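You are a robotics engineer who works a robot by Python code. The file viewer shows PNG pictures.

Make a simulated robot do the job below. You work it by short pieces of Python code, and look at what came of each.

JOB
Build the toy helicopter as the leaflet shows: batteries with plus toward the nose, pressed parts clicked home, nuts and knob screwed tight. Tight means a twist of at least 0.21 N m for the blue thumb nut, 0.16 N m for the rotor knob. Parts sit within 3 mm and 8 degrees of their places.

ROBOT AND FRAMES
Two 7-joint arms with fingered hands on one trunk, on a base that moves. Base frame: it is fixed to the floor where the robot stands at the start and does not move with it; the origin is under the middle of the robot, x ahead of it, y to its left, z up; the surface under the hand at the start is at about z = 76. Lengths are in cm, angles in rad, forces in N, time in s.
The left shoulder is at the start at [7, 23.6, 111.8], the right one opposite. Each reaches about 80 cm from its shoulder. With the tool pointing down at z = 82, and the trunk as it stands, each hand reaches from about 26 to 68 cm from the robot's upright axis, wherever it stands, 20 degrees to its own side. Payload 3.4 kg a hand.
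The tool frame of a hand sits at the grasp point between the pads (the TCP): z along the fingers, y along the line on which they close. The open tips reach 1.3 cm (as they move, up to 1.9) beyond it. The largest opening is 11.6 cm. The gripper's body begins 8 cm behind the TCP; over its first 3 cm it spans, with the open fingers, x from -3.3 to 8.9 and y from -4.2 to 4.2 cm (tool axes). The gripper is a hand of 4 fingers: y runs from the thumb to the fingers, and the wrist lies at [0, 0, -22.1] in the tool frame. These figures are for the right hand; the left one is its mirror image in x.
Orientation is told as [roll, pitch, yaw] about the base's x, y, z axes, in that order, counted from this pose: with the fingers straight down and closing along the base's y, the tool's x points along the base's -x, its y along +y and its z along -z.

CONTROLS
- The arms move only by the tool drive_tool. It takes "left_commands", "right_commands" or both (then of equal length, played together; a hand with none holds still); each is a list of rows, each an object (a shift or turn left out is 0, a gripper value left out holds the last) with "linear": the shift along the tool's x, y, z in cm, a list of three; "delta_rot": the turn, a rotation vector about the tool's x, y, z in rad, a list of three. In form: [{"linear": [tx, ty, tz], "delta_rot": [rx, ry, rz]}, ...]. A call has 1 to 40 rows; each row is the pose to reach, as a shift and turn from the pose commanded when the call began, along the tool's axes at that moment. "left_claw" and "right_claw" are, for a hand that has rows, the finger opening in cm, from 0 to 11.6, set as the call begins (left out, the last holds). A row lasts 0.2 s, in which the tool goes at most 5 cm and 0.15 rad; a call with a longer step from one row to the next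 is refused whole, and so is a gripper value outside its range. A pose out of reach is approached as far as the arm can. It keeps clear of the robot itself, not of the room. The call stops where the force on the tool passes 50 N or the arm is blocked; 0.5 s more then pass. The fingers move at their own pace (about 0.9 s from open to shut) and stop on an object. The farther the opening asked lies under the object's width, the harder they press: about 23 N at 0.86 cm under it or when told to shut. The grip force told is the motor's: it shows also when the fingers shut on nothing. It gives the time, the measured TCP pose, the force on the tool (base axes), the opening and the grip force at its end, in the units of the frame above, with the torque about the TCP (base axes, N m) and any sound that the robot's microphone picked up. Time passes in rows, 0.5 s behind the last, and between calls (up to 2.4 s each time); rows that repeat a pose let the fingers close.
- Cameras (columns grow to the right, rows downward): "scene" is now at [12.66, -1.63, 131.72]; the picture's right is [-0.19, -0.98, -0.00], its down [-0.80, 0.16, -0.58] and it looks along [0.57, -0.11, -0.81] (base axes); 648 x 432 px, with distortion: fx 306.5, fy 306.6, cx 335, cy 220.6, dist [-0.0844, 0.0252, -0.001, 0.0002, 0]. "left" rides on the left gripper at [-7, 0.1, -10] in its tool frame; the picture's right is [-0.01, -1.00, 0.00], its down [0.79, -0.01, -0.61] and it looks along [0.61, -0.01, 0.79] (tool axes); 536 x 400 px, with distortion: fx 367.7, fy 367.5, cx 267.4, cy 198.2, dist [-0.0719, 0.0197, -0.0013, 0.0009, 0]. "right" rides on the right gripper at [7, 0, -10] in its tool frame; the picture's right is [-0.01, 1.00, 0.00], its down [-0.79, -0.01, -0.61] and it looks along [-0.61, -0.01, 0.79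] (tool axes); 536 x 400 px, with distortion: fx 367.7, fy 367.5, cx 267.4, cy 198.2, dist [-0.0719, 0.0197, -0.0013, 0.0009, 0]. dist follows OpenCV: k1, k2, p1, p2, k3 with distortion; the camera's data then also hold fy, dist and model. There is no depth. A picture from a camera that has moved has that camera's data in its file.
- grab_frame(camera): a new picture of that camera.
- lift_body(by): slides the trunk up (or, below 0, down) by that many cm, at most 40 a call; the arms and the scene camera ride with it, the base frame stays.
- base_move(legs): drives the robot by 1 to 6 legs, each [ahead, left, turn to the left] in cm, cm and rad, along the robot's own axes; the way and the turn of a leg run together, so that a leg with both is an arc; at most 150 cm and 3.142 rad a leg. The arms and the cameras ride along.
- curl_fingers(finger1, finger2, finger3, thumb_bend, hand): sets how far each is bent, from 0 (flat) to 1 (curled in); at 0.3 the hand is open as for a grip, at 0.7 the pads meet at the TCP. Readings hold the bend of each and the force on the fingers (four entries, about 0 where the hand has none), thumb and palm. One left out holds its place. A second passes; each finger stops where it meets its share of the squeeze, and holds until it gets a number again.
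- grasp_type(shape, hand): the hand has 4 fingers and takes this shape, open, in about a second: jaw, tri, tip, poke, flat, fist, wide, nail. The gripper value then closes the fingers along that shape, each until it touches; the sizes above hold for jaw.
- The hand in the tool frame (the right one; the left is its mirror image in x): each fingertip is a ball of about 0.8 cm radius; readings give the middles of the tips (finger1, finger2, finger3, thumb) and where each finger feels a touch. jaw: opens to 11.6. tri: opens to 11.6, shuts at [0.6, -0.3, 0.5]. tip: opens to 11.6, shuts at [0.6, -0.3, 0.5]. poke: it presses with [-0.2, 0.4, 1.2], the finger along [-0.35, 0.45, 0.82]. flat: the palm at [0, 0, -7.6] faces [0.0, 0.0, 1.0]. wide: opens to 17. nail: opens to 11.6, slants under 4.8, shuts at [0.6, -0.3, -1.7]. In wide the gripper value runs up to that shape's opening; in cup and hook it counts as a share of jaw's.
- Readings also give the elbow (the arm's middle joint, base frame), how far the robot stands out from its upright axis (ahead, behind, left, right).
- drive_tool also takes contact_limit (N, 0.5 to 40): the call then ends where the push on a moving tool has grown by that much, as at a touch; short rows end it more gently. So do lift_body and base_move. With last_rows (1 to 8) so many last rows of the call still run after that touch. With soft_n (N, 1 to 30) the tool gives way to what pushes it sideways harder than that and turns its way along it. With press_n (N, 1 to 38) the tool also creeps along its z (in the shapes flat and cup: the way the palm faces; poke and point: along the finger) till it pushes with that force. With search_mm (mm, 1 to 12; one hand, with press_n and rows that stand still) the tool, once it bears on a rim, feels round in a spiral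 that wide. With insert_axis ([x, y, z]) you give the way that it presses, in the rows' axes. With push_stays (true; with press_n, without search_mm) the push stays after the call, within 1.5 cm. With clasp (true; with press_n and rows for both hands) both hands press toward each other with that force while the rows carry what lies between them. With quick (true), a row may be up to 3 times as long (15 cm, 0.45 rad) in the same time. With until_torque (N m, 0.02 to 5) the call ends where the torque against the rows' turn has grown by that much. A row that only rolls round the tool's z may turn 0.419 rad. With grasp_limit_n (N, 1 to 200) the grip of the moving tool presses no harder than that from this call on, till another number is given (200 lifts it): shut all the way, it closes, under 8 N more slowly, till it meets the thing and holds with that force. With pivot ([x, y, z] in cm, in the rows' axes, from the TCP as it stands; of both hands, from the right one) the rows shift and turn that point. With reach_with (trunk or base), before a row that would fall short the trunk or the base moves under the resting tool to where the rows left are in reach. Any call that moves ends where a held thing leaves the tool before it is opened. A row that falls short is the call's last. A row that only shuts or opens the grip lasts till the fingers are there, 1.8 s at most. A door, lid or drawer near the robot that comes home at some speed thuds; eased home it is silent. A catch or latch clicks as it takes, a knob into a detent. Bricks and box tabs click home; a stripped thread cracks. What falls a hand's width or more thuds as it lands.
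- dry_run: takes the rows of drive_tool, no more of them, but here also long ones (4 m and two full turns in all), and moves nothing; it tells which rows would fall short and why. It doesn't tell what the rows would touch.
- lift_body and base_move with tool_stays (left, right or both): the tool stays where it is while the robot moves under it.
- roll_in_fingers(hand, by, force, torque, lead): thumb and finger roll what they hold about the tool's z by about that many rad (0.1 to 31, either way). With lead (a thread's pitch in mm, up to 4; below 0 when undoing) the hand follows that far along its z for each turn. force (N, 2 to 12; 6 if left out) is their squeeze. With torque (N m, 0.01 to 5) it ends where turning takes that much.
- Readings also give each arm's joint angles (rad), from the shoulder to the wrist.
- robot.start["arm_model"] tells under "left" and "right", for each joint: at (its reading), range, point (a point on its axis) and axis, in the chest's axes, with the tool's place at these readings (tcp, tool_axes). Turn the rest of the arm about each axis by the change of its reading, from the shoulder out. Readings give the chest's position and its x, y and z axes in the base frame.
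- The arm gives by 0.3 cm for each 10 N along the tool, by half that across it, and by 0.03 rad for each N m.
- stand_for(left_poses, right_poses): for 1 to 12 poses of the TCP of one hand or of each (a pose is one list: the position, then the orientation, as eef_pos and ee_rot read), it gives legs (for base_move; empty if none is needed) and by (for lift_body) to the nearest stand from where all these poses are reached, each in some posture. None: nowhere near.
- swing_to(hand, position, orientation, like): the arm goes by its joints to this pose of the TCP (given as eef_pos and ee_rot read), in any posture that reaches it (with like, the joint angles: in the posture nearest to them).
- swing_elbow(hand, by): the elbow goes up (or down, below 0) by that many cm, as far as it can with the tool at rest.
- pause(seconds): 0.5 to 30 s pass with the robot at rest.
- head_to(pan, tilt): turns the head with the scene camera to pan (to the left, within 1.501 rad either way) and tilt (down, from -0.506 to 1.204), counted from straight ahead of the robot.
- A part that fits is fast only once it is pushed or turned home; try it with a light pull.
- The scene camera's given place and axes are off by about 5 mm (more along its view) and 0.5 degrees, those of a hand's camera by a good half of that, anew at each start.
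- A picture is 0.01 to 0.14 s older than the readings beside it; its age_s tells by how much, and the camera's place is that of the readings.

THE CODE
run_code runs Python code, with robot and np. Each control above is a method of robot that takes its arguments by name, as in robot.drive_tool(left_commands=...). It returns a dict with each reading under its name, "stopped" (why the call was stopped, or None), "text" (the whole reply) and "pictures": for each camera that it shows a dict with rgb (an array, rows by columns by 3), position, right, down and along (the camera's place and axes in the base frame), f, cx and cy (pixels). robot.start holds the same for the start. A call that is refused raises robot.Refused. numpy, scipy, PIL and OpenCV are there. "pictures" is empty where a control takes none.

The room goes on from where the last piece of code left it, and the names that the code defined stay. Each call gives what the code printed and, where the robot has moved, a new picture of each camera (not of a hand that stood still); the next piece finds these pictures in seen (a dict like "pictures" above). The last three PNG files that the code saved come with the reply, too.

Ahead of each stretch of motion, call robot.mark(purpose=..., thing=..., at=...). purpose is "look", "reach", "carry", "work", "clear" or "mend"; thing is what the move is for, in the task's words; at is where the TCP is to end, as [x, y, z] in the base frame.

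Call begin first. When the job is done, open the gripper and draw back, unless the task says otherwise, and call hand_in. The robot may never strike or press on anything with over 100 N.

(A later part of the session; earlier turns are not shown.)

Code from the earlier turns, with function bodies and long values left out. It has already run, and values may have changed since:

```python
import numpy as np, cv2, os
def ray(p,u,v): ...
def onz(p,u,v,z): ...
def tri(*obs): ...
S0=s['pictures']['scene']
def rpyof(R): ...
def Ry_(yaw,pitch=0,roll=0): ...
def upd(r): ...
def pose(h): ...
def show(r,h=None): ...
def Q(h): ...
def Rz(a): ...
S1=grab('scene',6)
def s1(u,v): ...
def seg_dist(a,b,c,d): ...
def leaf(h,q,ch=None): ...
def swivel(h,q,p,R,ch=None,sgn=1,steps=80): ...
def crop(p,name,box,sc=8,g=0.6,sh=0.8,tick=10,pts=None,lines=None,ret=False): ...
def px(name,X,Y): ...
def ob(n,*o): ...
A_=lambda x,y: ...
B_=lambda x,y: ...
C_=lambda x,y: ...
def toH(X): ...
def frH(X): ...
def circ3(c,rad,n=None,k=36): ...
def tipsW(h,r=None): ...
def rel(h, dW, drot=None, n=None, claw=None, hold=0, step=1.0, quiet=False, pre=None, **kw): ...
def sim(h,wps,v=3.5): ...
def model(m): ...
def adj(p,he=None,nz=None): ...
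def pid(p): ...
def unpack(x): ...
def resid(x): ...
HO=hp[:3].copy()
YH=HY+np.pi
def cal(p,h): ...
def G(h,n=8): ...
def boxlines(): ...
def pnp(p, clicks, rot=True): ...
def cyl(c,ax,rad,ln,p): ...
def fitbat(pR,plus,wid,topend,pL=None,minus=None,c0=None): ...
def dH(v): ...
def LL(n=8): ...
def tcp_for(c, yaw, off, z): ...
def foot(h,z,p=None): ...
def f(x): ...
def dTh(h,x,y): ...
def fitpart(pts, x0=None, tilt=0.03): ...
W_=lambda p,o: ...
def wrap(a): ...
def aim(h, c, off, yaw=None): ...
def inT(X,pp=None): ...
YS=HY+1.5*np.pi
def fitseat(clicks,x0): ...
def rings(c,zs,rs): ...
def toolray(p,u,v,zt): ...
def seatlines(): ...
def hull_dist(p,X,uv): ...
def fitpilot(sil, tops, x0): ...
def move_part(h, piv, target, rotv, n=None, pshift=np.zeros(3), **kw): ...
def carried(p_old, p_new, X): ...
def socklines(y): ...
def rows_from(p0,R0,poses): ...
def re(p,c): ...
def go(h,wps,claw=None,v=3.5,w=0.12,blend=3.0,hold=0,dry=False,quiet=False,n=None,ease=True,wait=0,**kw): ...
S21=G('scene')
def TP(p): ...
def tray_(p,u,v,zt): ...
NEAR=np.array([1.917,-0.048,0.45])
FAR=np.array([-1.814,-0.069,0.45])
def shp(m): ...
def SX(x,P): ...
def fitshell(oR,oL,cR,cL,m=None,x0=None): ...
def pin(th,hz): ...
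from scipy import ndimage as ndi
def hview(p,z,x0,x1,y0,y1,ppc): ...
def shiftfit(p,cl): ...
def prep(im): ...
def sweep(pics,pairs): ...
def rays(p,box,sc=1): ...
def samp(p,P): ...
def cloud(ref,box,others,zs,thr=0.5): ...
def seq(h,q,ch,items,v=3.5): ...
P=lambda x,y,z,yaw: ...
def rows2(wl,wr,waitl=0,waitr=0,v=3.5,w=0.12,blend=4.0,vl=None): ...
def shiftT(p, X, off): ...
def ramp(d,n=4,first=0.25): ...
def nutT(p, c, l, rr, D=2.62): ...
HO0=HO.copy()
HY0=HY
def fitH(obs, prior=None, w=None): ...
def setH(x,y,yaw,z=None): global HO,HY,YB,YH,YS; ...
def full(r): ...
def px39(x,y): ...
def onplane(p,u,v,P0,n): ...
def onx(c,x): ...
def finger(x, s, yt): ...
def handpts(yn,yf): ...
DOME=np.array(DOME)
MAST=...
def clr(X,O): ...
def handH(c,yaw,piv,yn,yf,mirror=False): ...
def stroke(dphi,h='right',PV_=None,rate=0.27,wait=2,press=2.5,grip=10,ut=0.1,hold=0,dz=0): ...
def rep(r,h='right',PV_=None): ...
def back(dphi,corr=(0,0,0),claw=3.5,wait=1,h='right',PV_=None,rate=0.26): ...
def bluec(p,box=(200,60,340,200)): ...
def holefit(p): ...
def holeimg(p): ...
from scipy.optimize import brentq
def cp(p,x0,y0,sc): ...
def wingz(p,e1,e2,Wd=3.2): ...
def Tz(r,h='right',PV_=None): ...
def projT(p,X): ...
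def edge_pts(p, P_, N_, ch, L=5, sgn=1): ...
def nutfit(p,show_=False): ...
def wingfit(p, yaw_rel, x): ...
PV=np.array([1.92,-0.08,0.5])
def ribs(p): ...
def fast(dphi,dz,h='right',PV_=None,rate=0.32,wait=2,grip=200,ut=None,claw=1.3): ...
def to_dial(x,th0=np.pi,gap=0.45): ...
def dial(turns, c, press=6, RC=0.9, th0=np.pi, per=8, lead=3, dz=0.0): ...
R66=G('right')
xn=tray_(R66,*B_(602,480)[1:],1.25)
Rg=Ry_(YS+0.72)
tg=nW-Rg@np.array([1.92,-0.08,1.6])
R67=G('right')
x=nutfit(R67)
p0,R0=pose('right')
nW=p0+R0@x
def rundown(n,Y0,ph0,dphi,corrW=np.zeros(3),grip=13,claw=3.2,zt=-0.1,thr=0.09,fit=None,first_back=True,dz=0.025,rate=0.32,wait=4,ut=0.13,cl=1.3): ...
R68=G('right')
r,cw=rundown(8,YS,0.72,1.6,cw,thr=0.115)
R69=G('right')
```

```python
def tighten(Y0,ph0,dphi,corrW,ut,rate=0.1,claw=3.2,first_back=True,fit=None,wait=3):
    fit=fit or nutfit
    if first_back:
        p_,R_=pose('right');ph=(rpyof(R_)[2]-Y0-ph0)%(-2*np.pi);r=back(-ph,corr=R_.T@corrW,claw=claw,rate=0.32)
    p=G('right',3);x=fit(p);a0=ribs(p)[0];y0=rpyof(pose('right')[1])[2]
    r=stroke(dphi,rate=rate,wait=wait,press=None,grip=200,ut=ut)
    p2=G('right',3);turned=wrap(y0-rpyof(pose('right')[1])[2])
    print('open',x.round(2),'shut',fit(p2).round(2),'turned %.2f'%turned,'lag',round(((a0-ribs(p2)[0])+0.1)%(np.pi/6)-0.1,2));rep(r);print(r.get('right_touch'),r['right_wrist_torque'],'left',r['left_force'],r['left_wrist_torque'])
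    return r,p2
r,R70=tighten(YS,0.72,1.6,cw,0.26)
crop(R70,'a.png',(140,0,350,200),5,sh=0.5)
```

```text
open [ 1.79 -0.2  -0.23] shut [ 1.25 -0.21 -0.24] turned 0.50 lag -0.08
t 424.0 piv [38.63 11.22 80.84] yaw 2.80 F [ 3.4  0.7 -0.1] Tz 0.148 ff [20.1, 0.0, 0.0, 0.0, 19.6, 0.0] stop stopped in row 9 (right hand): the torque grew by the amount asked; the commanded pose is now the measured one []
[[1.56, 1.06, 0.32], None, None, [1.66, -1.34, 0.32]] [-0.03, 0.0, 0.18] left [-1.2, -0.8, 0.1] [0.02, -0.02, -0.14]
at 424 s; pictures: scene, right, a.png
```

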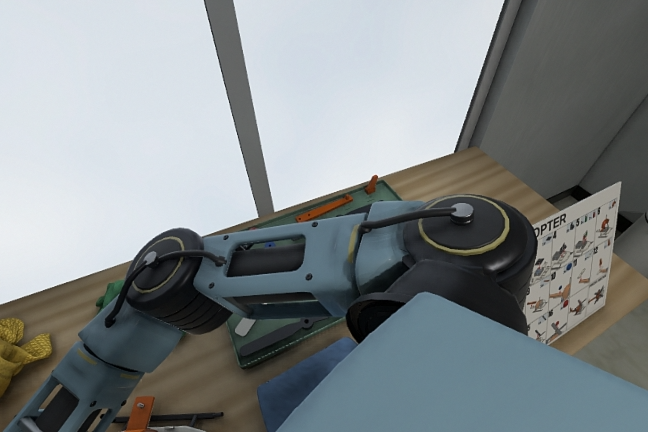

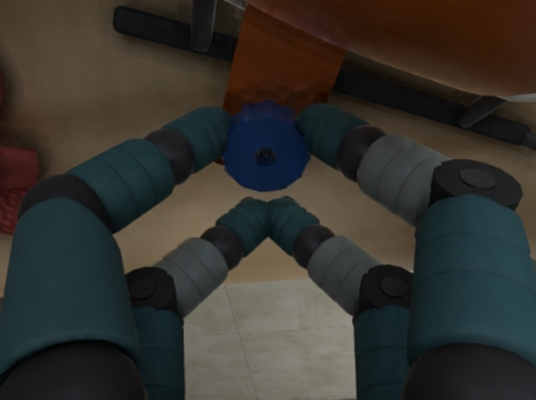

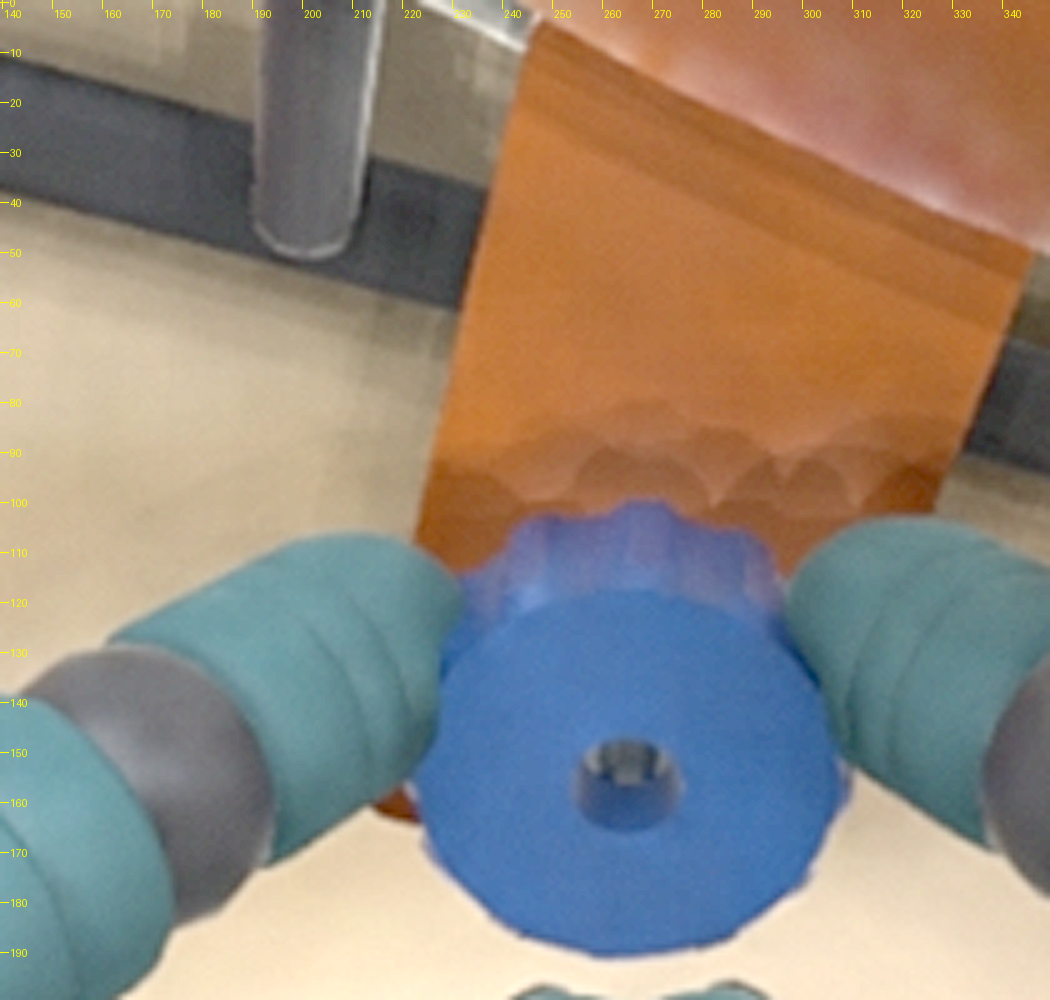

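```python
x=nutfit(R70);p0,R0=pose('right');ph=wrap(rpyof(R0)[2]-YS);print(ph,x)
r=back(0.75-ph,corr=[(x[0]-1.92)*0.6,x[1]+0.08,-0.05],claw=3.5,wait=3,rate=0.2);rep(r);print(r['left_force'],r['left_wrist_torque'])
R71=G('right');x=nutfit(R71);print(x,ribs(R71),rpyof(pose('right')[1]));crop(R71,'a.png',(140,0,350,200),5,sh=0.5)
```

```text
0.21413580169547997 [ 1.248 -0.212 -0.235]
t 426.3 piv [38.23 11.41 80.85] yaw -2.96 F [-1.4  0.3 -0.1] Tz -0.092 ff [1.9, 0.0, 0.0, 0.1, 0.0, 0.0] stop None []
[-0.7, -1.1, 1.4] [-0.03, -0.02, -0.09]
[ 1.817 -0.235 -0.278] (0.083, 12) [ 0.002  0.004 -2.959]
at 426 s; pictures: scene, right, a.png
```

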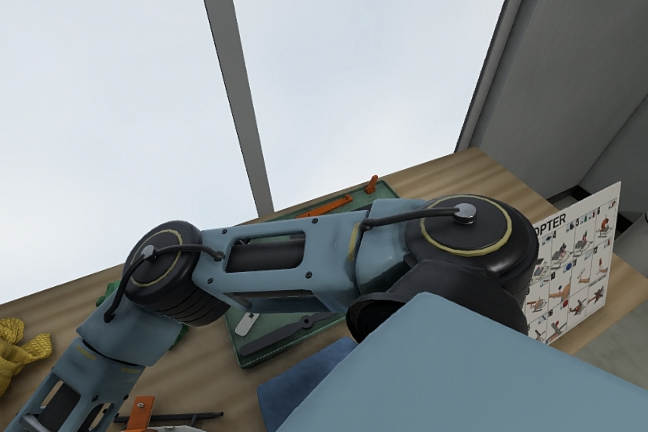

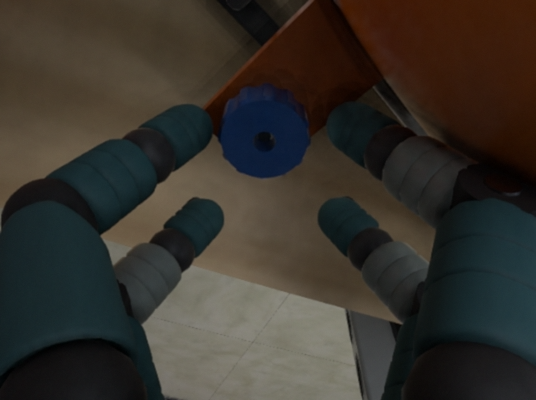

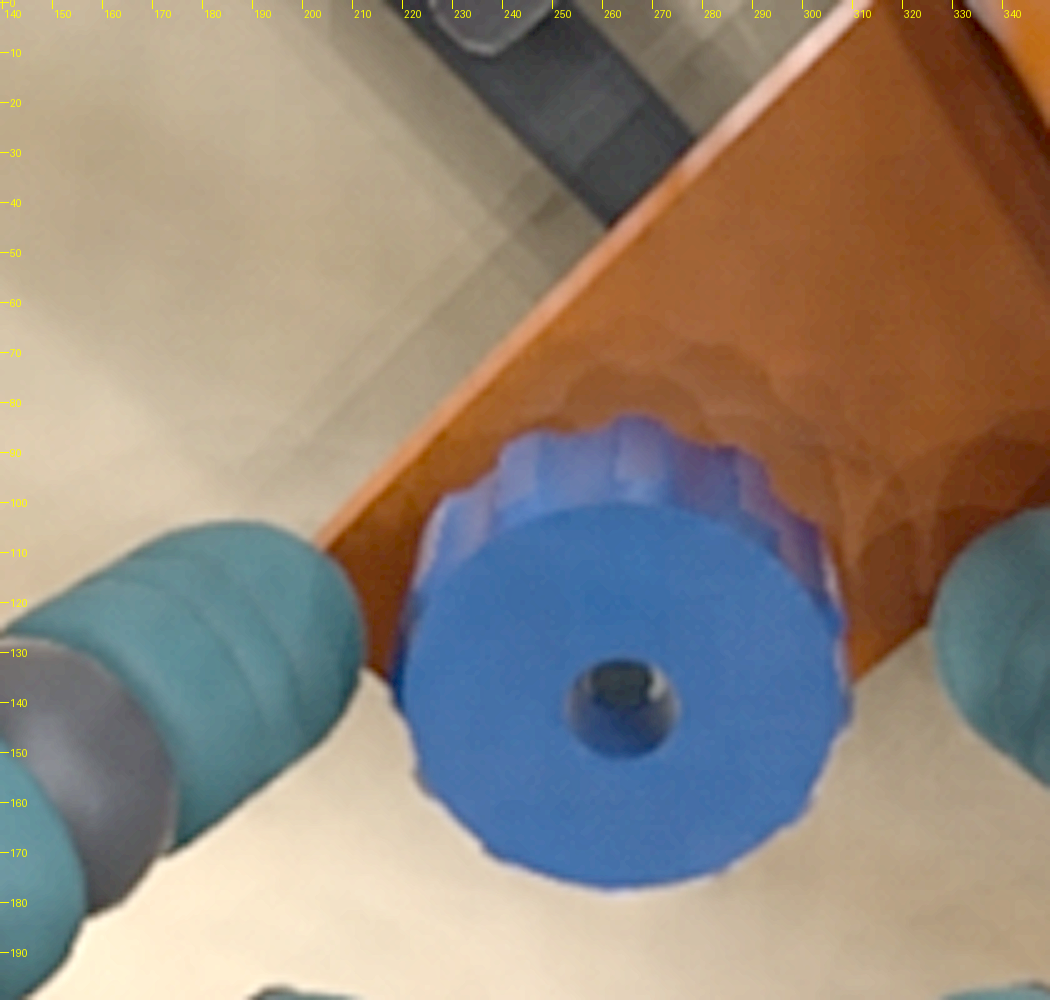

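```python
e=[onz(*A_(*c),79.9) for c in [(335,548),(880,18)]];ang=np.arctan2(*(e[1]-e[0])[1::-1]);print('HY now',ang-np.pi/2)
tp,tR=TP(R71);nW=tp+tR@x;HYn=ang-np.pi/2;o=nW+Rz(HYn)@np.array([0,8.404,0]);print(o,o[:2]-HO0[:2],HYn-HY0)
setH(o[0],o[1],HYn);ph=wrap(rpyof(pose('right')[1])[2]-YS);print(ph)
r=back(0.66-ph,corr=[x[0]-1.93,x[1]+0.06,-0.1],claw=3.1,wait=0,rate=0.12);rep(r)
R72=G('right');x=nutfit(R72);print(x,ribs(R72));crop(R72,'a.png',(190,10,370,190),5,sh=0.5)
```

```text
HY now -2.2088421196092147
[44.781  6.563 81.548] [-0.73 -3.51] -0.3690993767780517
0.8206384464041117
t 427.2 piv [38.07 11.53 80.97] yaw -3.11 F [ 0.4 -0.2  0.4] Tz 0.014 ff [0.1, 0.1, 0.0, 0.0, 0.0, 0.0] stop None []
[ 1.97  -0.08  -0.106] (-0.066, 12)
at 427 s; pictures: scene, right, a.png
```

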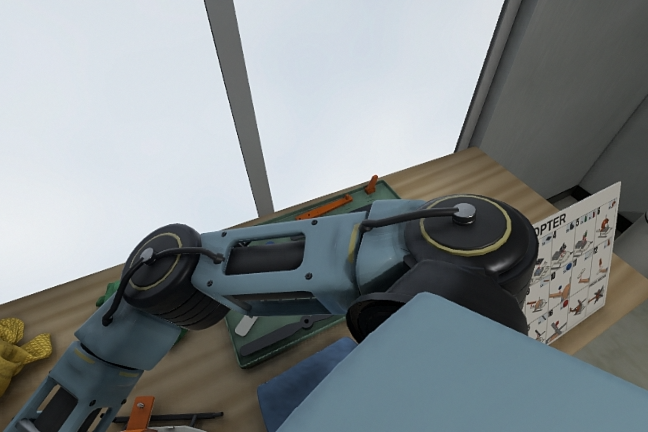

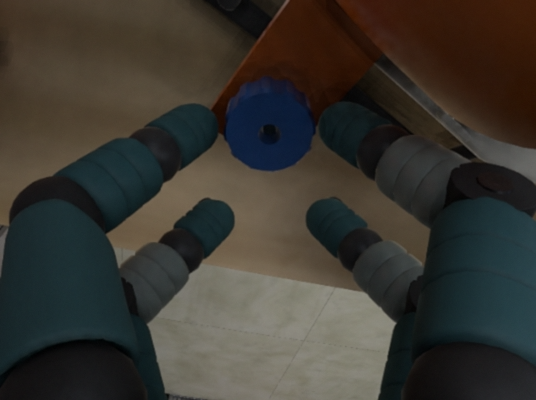

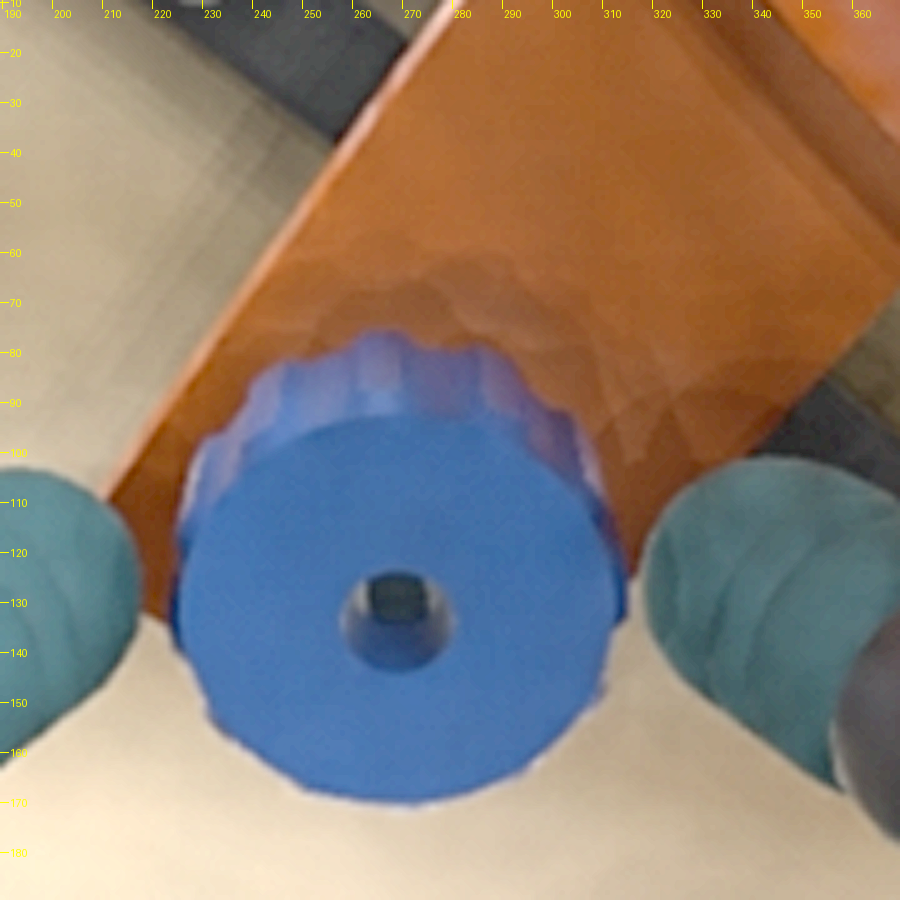

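```python
def tq(r,x):
    p,R=pose('right');pv=R@np.array([x[0],x[1],0.4]);F=np.array(r.get('right_mean force') or r['right_force']);return (np.array(r['right_wrist_torque'])-np.cross(pv/100,F))[2]
def state(r,fit=None):
    p=G('right',3);x=(fit or nutfit)(p);t_=r.get('right_touch')
    print('t %.1f'%r['time_s'],'yaw %.3f'%rpyof(TP(p)[1])[2],'nut',x.round(2),'rib',ribs(p)[0],'T %.3f'%tq(r,x),'F',r.get('right_mean force'),'ff',[r['right_finger forces'][i] for i in (0,4)],'touch',[t for t in t_ if t] if t_ else None,'L',r.get('left_mean force'),r['left_wrist_torque'][2],r['stopped'] or '',[l for l in r['text'].split('\n') if 'heard' in l]);return p,x
r=upd(robot.drive_tool(left_commands=[dict(linear=[0,0,0])]*4,right_commands=[dict(linear=[0.03,0,0])]*4,left_claw=0,right_claw=0,grasp_limit_n=200));p,x=state(r)
def twist(a,pv):
    return upd(robot.drive_tool(right_commands=[dict(delta_rot=[0,0,a/2]),dict(delta_rot=[0,0,a]),dict(delta_rot=[0,0,a]),dict(delta_rot=[0,0,a])],pivot=[float(pv[0]),float(pv[1]),0.4]))
for k in range(3):
    r=twist(0.06,x);p,x=state(r)
    if tq(r,x)>0.25 or abs(x[0]-1.97)>0.3:break
```

```text
t 428.8 yaw -3.115 nut [ 1.91 -0.12 -0.16] rib -0.067 T -0.012 F [-0.2, 0.1, 0.5] ff [0.3, 0.5] touch [[1.7, 1.31, 0.35], [1.98, -1.46, 0.55]] L [-0.77, -0.34, 0.13] -0.14  []
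t 429.7 yaw 3.117 nut [ 1.89 -0.07 -0.21] rib -0.118 T 0.217 F [0.36, 0.18, -0.36] ff [23.1, 23.3] touch [[1.73, 1.34, 0.44], [1.9, -1.41, 0.35]] L [-0.62, -0.22, -0.03] -0.16  []
t 430.6 yaw 3.056 nut [ 1.92 -0.07 -0.24] rib -0.139 T 0.289 F [0.77, 0.53, 0.37] ff [24.3, 24.5] touch [[1.67, 1.33, 0.37], [1.94, -1.47, 0.43]] L [-0.13, -0.65, -0.11] -0.17  []
at 431 s; pictures: scene, right
```

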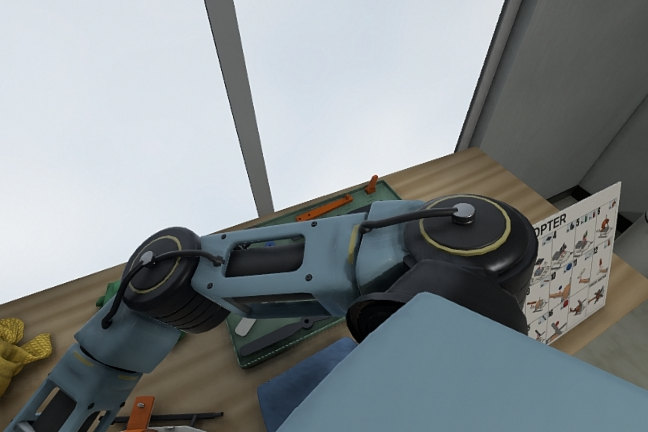

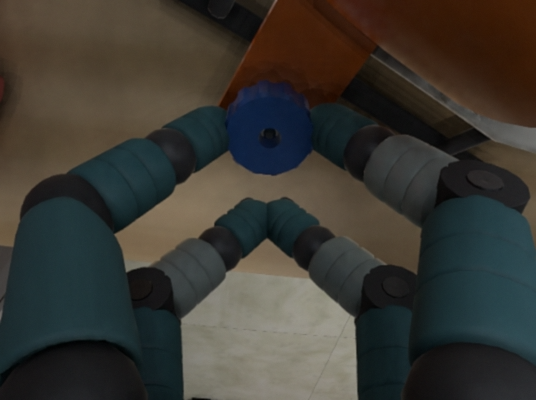

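```python
nutB=np.array([42.36,-65.11,78.1]);YN=2.9
tgR=tcp_for(nutB,YN,NEAR[:2],84.0);pr,Rr=pose('right')
wr=[(pr+[0,0,7.5],Rr),P(37,-3,91,3.0),P(54,-18,91,2.95),P(55,-45,90,2.9),(tgR+[2,2,1.5],Ry_(YN)),(tgR,Ry_(YN))]
YL=YS+np.pi;sL=frH([0,8.404,0]);print(sL,YL)
items=[('nutB',wr+[(tgR-[0,0,6],Ry_(YN))]),('hover',[(tgR,Ry_(YN)),P(54,-45,90,3.8),P(58,-18,91,4.9),(tcp_for(sL,YL+0.2,NEAR[:2],88),Ry_(YL+0.2)),(tcp_for(sL,YL+0.2,NEAR[:2],81.7),Ry_(YL+0.2))]),
 ('start',[(tcp_for(sL,YL+0.7,NEAR[:2],81.7),Ry_(YL+0.7))]),('end',[(tcp_for(sL,YL,NEAR[:2],81.7),Ry_(YL)),(tcp_for(sL,YL-0.88,NEAR[:2],81.7),Ry_(YL-0.88))])]
q=seq('right',Q('right'),None,items)
print(Q('right'));d=go('right',wr,dry=True,blend=6)
print('green peak',tri((S0,306,120),(S1,56,246.5)))
LH=handH([-13.55,0,0.35],YH,[0,0,0],1.75,1.75,True)
for ph in np.arange(-1.2,1.21,0.2):
    X=handH([0,8.4,1.3],YL+ph,[1.9,0,0.42],2.4,1.2)
    print(round(ph,1),'dome %.1f mast %.1f left %.1f'%(clr(X,DOME),clr(X,MAST),clr(X,LH[:,:3])-0.8))
```

```text
[51.532  1.558 79.383] 5.645139514365268
nutB       err 0.0 marg 0.11 leaf 6.6 [ 1.52  2.36 -2.19  1.87 -1.75  0.94 -1.42] [ 17. -60. 119.]
hover      err 0.0 marg 0.12 leaf 7.6 [ 1.35  0.24 -1.78  1.47 -1.77  1.29 -2.64] [ 52. -28. 113.]
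start      err 0.0 marg 0.02 leaf 21.6 [ 1.42  0.19 -1.86  1.42 -1.68  1.23 -2.98] [ 52. -27. 114.]
end        err 0.0 marg 0.02 leaf 21.7 [ 1.4   0.27 -1.85  1.57 -1.74  1.25 -1.49] [ 53. -29. 114.]
[ 1.283 -0.274 -1.824  1.307 -1.805  1.34   0.513]
30 every row is in reach
right fingertips at the last pose, as now bent (base frame): [[41.4, -66.9, 83.2], [38.1, -64.5, 83.2], [38.3, -63.7, 83.2], [42.2, -63.4, 83.2]]
green peak (array([121.706, -10.536,  52.108]), [0.42, 0.42])
-1.2 dome -0.6 mast 2.3 left 3.3
-1.0 dome -0.2 mast 2.8 left 3.1
-0.8 dome 0.3 mast 3.3 left 3.4
-0.6 dome 0.9 mast 3.7 left 4.2
-0.4 dome 1.6 mast 2.5 left 5.3
-0.2 dome 2.3 mast 1.5 left 6.1
-0.0 dome 2.9 mast 1.0 left 5.9
0.2 dome 2.7 mast 1.2 left 5.7
0.4 dome 2.1 mast 1.0 left 5.6
0.6 dome 1.4 mast 1.6 left 5.7
0.8 dome 0.7 mast 2.7 left 5.2
1.0 dome -0.0 mast 3.8 left 4.2
1.2 dome -0.5 mast 3.2 left 3.7
at 431 s; pictures: scene
```

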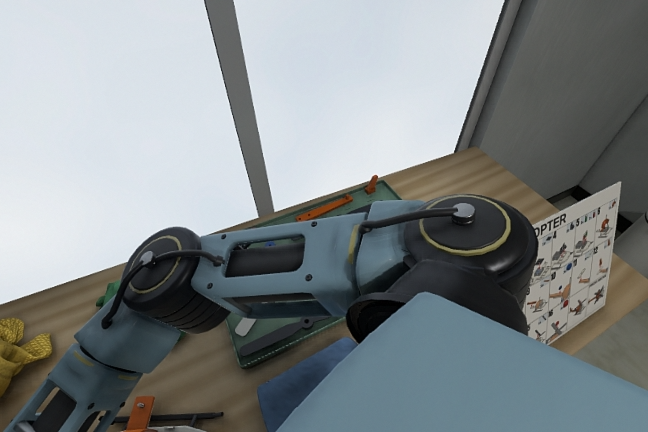

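```python
o,d=ray(S0,306,120);print([(o+d*(xx-o[0])/d[0]).round(1) for xx in (62,65,68,71)])
o,d=ray(S21,155,271);print([(o+d*(xx-o[0])/d[0]).round(1) for xx in (62,65,68,71)])
tgR=tcp_for(nutB,YN,FAR[:2],84.0)
for via in ([P(37,-3,91,3.0),P(54,-18,91,2.95),P(55,-45,90,2.9)],[P(38,-3,91,3.0),P(58,-18,91,2.95),P(62,-42,90,2.9),P(56,-60,87,2.9)]):
    wr=[(pr+[0,0,7.5],Rr)]+via+[(tgR+[2,1,1.5],Ry_(YN)),(tgR,Ry_(YN))]
    items=[('nutB',wr+[(tgR-[0,0,6],Ry_(YN))]),('hover',[(tgR,Ry_(YN)),P(56,-45,90,2.8),P(58,-18,91,2.7),(tcp_for(sL,YS,FAR[:2],88),Ry_(YS)),(tcp_for(sL,YS,FAR[:2],81.7),Ry_(YS))]),
     ('start',[(tcp_for(sL,YS+0.8,FAR[:2],81.7),Ry_(YS+0.8))]),('end',[(tcp_for(sL,YS-0.75,FAR[:2],81.7),Ry_(YS-0.75))])]
    q=seq('right',Q('right'),None,items)
for ph in np.arange(-1.2,1.21,0.2):
    X=handH([0,8.4,1.3],YS+ph,[-1.9,0,0.42],1.2,2.4)
    print(round(ph,1),'dome %.1f mast %.1f left %.1f'%(clr(X,DOME),clr(X,MAST),clr(X,LH[:,:3])-0.8))
```

```text
[array([62. , -5.7, 95.9]), array([65. , -5.9, 93.8]), array([68. , -6.2, 91.6]), array([71. , -6.4, 89.4])]
[array([ 62. , -12. ,  97.5]), array([ 65. , -11.6,  94.3]), array([ 68. , -11.1,  91. ]), array([ 71. , -10.6,  87.8])]
nutB       err 0.0 marg 0.14 leaf 8.6 [ 1.54  2.24 -2.18  1.77 -1.69  0.95 -1.41] [ 20. -61. 118.]
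hover      err 0.0 marg 0.24 leaf 9.4 [ 1.36  0.25 -1.79  1.5  -1.76  1.29  0.72] [ 52. -29. 113.]
start      err 0.0 marg 0.60 leaf 21.6 [ 1.38  0.2  -1.82  1.42 -1.72  1.26 -0.1 ] [ 52. -27. 113.]
end        err 0.0 marg 0.60 leaf 21.4 [ 1.33  0.28 -1.76  1.56 -1.81  1.32  1.5 ] [ 52. -30. 112.]
nutB       err 0.0 marg 0.14 leaf 9.0 [ 1.5   2.22 -2.17  1.77 -1.67  0.92 -1.41] [ 20. -61. 119.]
hover      err 0.0 marg 0.25 leaf 9.8 [ 1.33  0.26 -1.76  1.5  -1.79  1.31  0.71] [ 52. -29. 112.]
start      err 0.0 marg 0.60 leaf 21.5 [ 1.36  0.2  -1.79  1.42 -1.74  1.28 -0.11] [ 52. -27. 113.]
end        err 0.0 marg 0.60 leaf 21.3 [ 1.29  0.29 -1.72  1.56 -1.84  1.34  1.5 ] [ 52. -30. 111.]
-1.2 dome -0.6 mast 2.3 left 8.9
-1.0 dome -0.2 mast 2.8 left 8.7
-0.8 dome 0.3 mast 3.3 left 8.1
-0.6 dome 0.9 mast 4.0 left 7.3
-0.4 dome 1.6 mast 4.6 left 6.6
-0.2 dome 2.3 mast 5.3 left 6.1
-0.0 dome 3.0 mast 5.9 left 5.9
0.2 dome 2.7 mast 6.0 left 5.7
0.4 dome 2.1 mast 5.9 left 5.6
0.6 dome 1.4 mast 5.2 left 5.7
0.8 dome 0.7 mast 4.5 left 5.2
1.0 dome -0.0 mast 3.9 left 4.2
1.2 dome -0.5 mast 3.2 left 3.7
at 431 s; pictures: none, as the robot has not moved
```

```python
wr=[(pr+[0,0,7.5],Rr),P(38,-3,91,3.0),P(58,-18,91,2.95),P(60,-42,90,2.9),P(54,-60,87,2.9),(tgR+[2,1,1.0],Ry_(YN)),(tgR,Ry_(YN))]
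robot.mark(purpose='reach',thing='second blue thumb nut',at=list(map(float,tgR-[0,0,6])))
r=go('right',wr,claw=3.9,wait=3,blend=7,v=4.0)
print(Q('right'),r['right_elbow'],leaf('right',Q('right')),r['left_force'],r['left_wrist_torque'])
sim('right',[(tgR-[0,0,6],Ry_(YN))])
R73=G('right');crop(R73,'a.png',(130,60,410,320),4)
```

```text
right pos [43.64, -65.7, 83.8] rot [-0.005, -0.002, 2.893] F [-0.3, -0.5, 0.5] T [0.0, -0.03, -0.01] w 3.81 gf 0.1
  t 438.7 stopped: None ["right joints allow a turn about the tool's z of: [4.538, -1.571]"]
[ 1.428  2.351 -1.97   1.901 -1.632  1.065 -1.426] [17.27, -60.4, 120.92] 11.3 [-1.4, 1.7, -0.4] [0.01, 0.01, -0.17]
  maxerr 0.0 minmargin 0.25 leaf 9.1 min elbow z 118.8 end [ 1.499  2.221 -2.172  1.776 -1.674  0.919 -1.399] [ 20.401 -61.081 118.795]
at 439 s; pictures: scene, right, a.png
```

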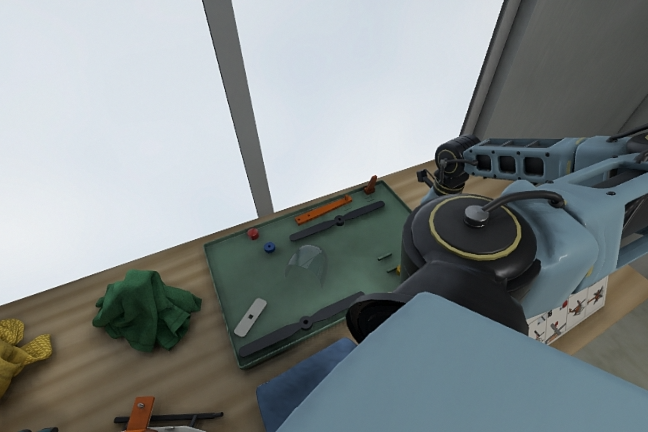

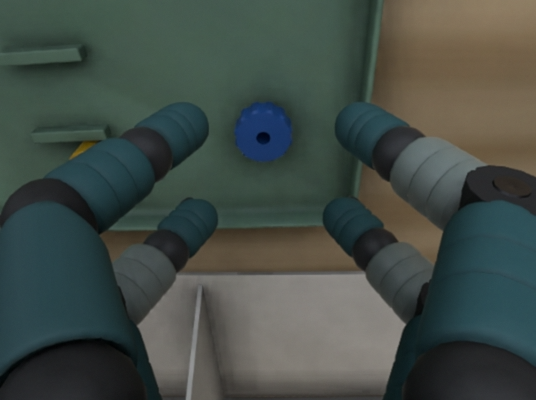

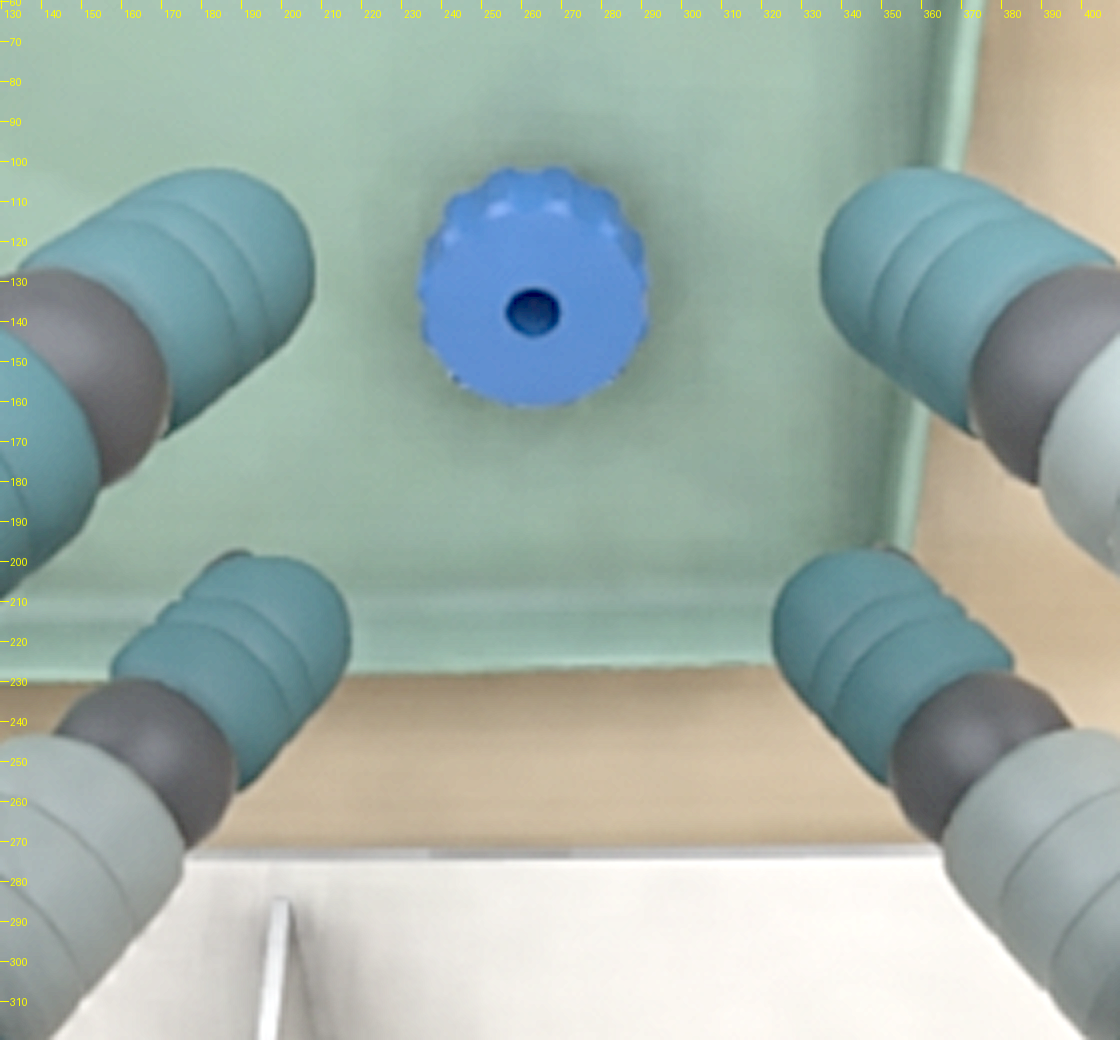

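```python
from scipy.optimize import minimize
def discfit(p,x0,Rr=1.31,rh=0.32,chan='blue',arc=(120,241),free_z=True):
    im=p['rgb'].astype(np.float32);f={'blue':im[...,2]-im[...,0],'red':im[...,0]-im[...,1],'yellow':im[...,0]-im[...,2]}[chan];x=np.array(x0,float)
    t=np.linspace(0,2*np.pi,60,endpoint=False);C=np.c_[np.cos(t),np.sin(t),0*t]
    def sc(z):
        c=np.r_[z,x[2]];a=projT(p,c+rh*1.14*C);b=projT(p,c+rh*0.86*C)
        return -(ndi.map_coordinates(f,a[:,::-1].T,order=1)-ndi.map_coordinates(f,b[:,::-1].T,order=1)).mean()
    g=min([(sc(x[:2]+[i,j]),i,j) for i in np.arange(-0.8,0.81,0.08) for j in np.arange(-0.48,0.49,0.08)]);z0=x[:2]+g[1:]
    z=minimize(sc,z0,method='Nelder-Mead',options=dict(initial_simplex=np.array([z0,z0+[.04,0],z0+[0,.04]]),xatol=1e-3)).x
    x=np.r_[z,x[2]];hc=projT(p,x)
    for it in range(2 if free_z else 0):
        t2=np.radians(np.arange(*arc,4));uv=projT(p,x+(Rr+0.02)*np.c_[np.cos(t2),np.sin(t2),0*t2]);n=uv-hc;n/=np.linalg.norm(n,axis=1)[:,None]
        E=edge_pts(p,uv,n,f,L=3.5,sgn=-1)
        ff=lambda zt:np.percentile([np.linalg.norm((tray_(p,*e,zt)-tray_(p,*hc,zt))[:2]) for e in E],25)-Rr
        x=tray_(p,*hc,brentq(ff,-4,12))
    return x
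print(discfit(R72,[1.9,0,-0.1]),nutfit(R72))
nB=onz(*A_(533,312),78.05);tp,tR=TP(R73);xt=tR.T@(nB-tp);print(nB,xt,discfit(R73,xt))
FARN=np.array([-1.80,-0.06,-0.1]);dR=xt-FARN
r=upd(robot.drive_tool(right_commands=ramp(dR),contact_limit=6));show(r,'right');print(r['right_elbow'],leaf('right',Q('right')))
R74=G('right');x=discfit(R74,FARN);print(x)
crop(R74,'a.png',(190,140,350,290),6,sh=0.5,lines=[circ3(TP(R74)[0]+TP(R74)[1]@x,q) for q in (0.32,1.31)])
```

```text
[ 1.962 -0.079 -0.095] [ 1.97  -0.08  -0.106]
[ 42.507 -64.996  78.05 ] [-1.208 -0.369  5.677] [-1.258 -0.376  5.759]
right pos [44.29, -65.43, 77.86] rot [-0.006, -0.002, 2.893] F [-0.8, -0.2, -0.5] T [-0.03, -0.02, 0.02] w 3.81 gf 0.1
  t 441.7 stopped: None ["right joints allow a turn about the tool's z of: [4.538, -1.571]"]
[20.41, -61.39, 119.06] 9.1
[-1.771  0.041 -0.233]
at 442 s; pictures: scene, right, a.png
```

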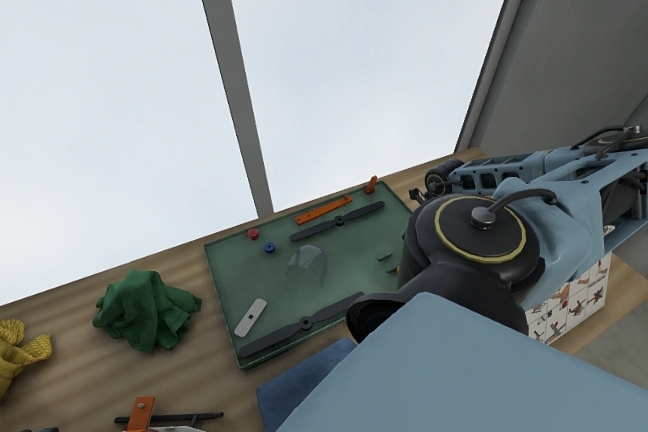

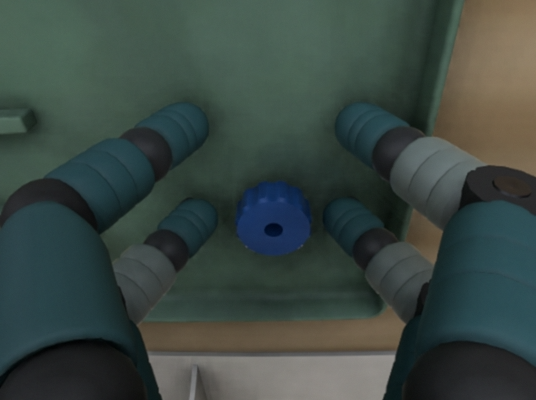

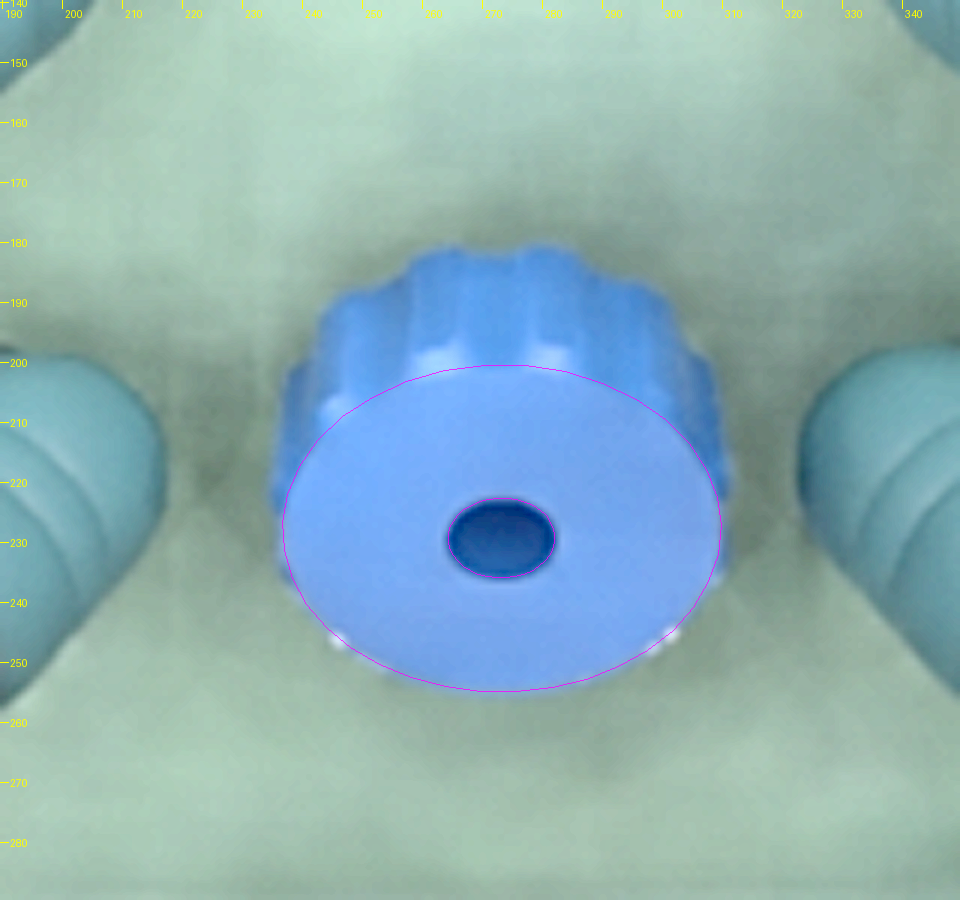

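```python
r=rel('right',[0,0,0],n=1,hold=3,claw=0,grasp_limit_n=10);print(r.get('right_touch'))
R75=G('right');x=discfit(R75,FARN);print(x)
assert r['right_finger forces'][1]>4
YA=YS+0.65;sL=frH([0,8.404,0])
tgR=tcp_for(sL,YA,x[:2],HO[2]+1.63+1.3+3.2);pr,Rr=pose('right')
wr=[(pr+[0,0,6],Rr),P(55,-52,89,2.95),P(57,-18,91,3.05),(tgR+[0,-1,3.5],Ry_(YA)),(tgR,Ry_(YA))]
robot.mark(purpose='carry',thing='second blue thumb nut',at=list(map(float,tgR-[0,0,3.7])))
r=go('right',wr,blend=6,v=4.0,hold=1);print(r.get('right_touch'))
R76=G('right');x=discfit(R76,FARN);print(x)
wingL=[np.array([frH([x_,y,0.42]) for x_,y in [(1.6,4.7),(1.6,10.02),(-1.6,10.02),(-1.6,4.7)]])]
crop(R76,'a.png',(170,90,370,290),5.5,sh=0.5,lines=wingL+[circ3(frH([0,8.404,z_]),0.3) for z_ in (0.42,1.63)])
```

```text
right pos [44.27, -65.44, 77.87] rot [-0.004, -0.001, 2.893] F [-0.5, 0.6, 0.1] T [0.0, 0.06, -0.01] w 0.51 gf 9.8
  t 444.5 stopped: None ["right joints allow a turn about the tool's z of: [4.538, -1.571]"]
  tips [[1.91, 0.7, 0.43], [-1.91, 1.66, 0.43], [-1.87, -1.91, 0.37], [1.94, -0.35, 0.4]] ff [0.1, 9.3, 9.1, 0.0, 0.1, 0.1]
[None, [-1.78, 1.21, 0.4], [-1.8, -1.44, 0.29], None]
[-1.822 -0.165 -0.217]
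right pos [53.36, 1.37, 85.59] rot [0.0, 0.002, -3.129] F [0.0, -0.2, 0.1] T [-0.03, 0.0, -0.01] w 0.52 gf 10.1
  t 450.4 stopped: None ["right joints allow a turn about the tool's z of: [2.967, -2.967]"]
[None, [-1.8, 1.22, 0.37], [-1.85, -1.38, 0.36], None]
[-1.752 -0.162 -0.231]
at 450 s; pictures: scene, right, a.png
```

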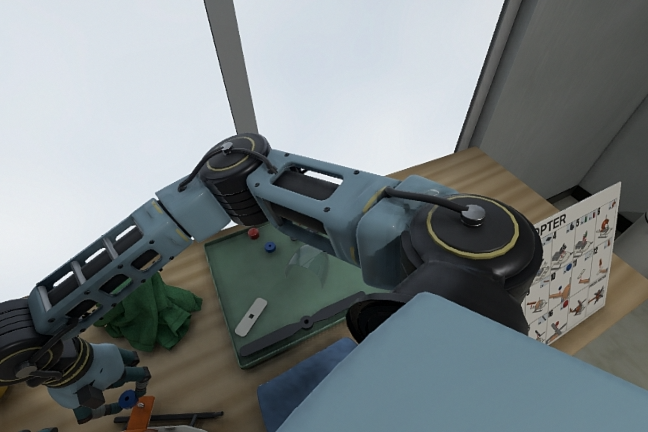

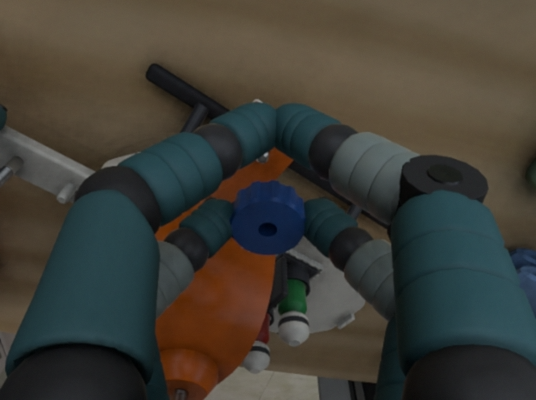

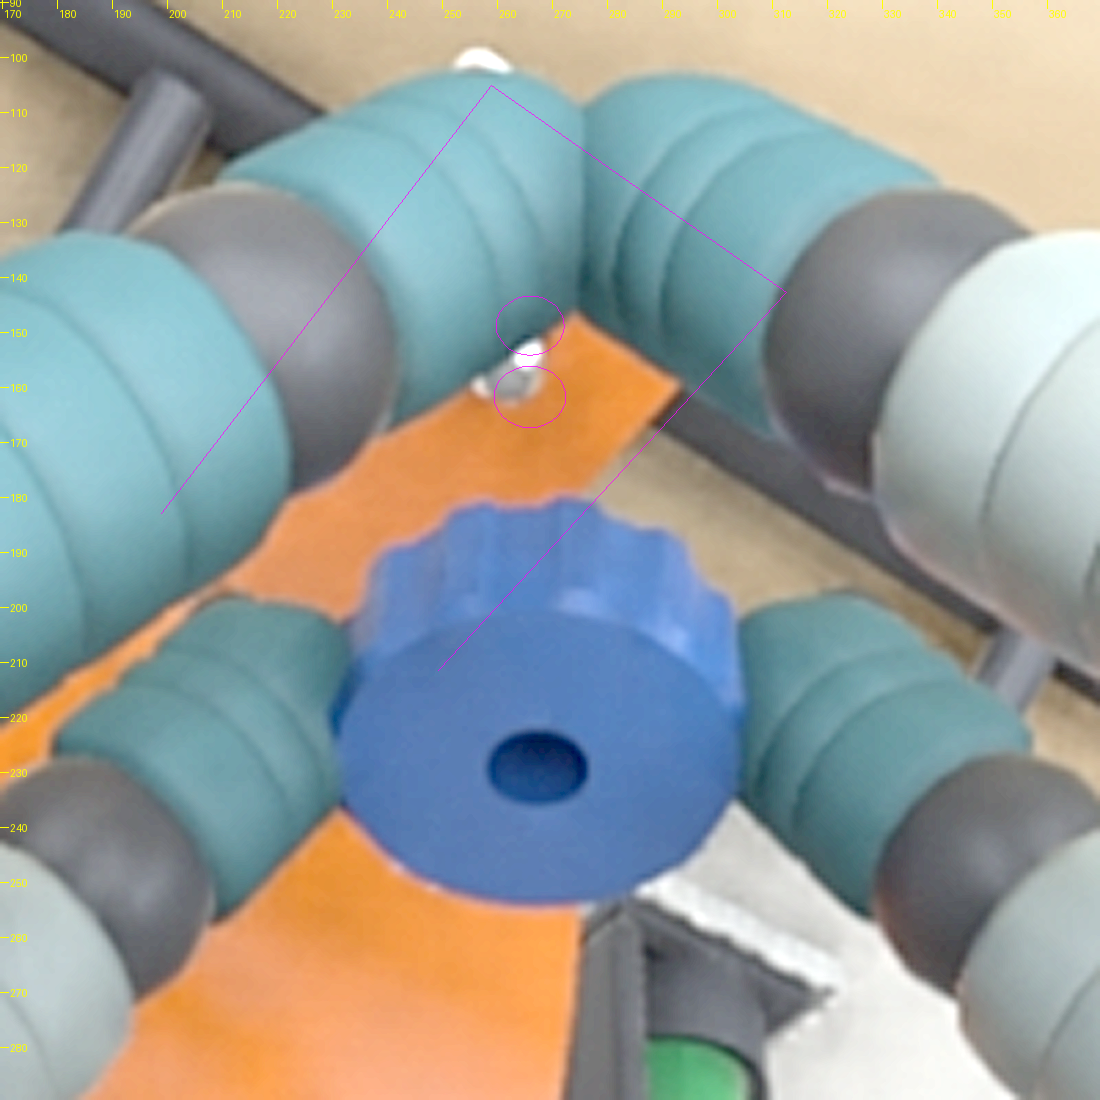

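```python
crop(R76,'b.png',(220,280,380,400),7,sh=0.5)
crop(R76,'c.png',(0,120,120,230),8,sh=0.5)
crop(R76,'d.png',(245,135,285,175),20,sh=0.4)
```

```text
at 450 s; pictures: b.png, c.png, d.png
```

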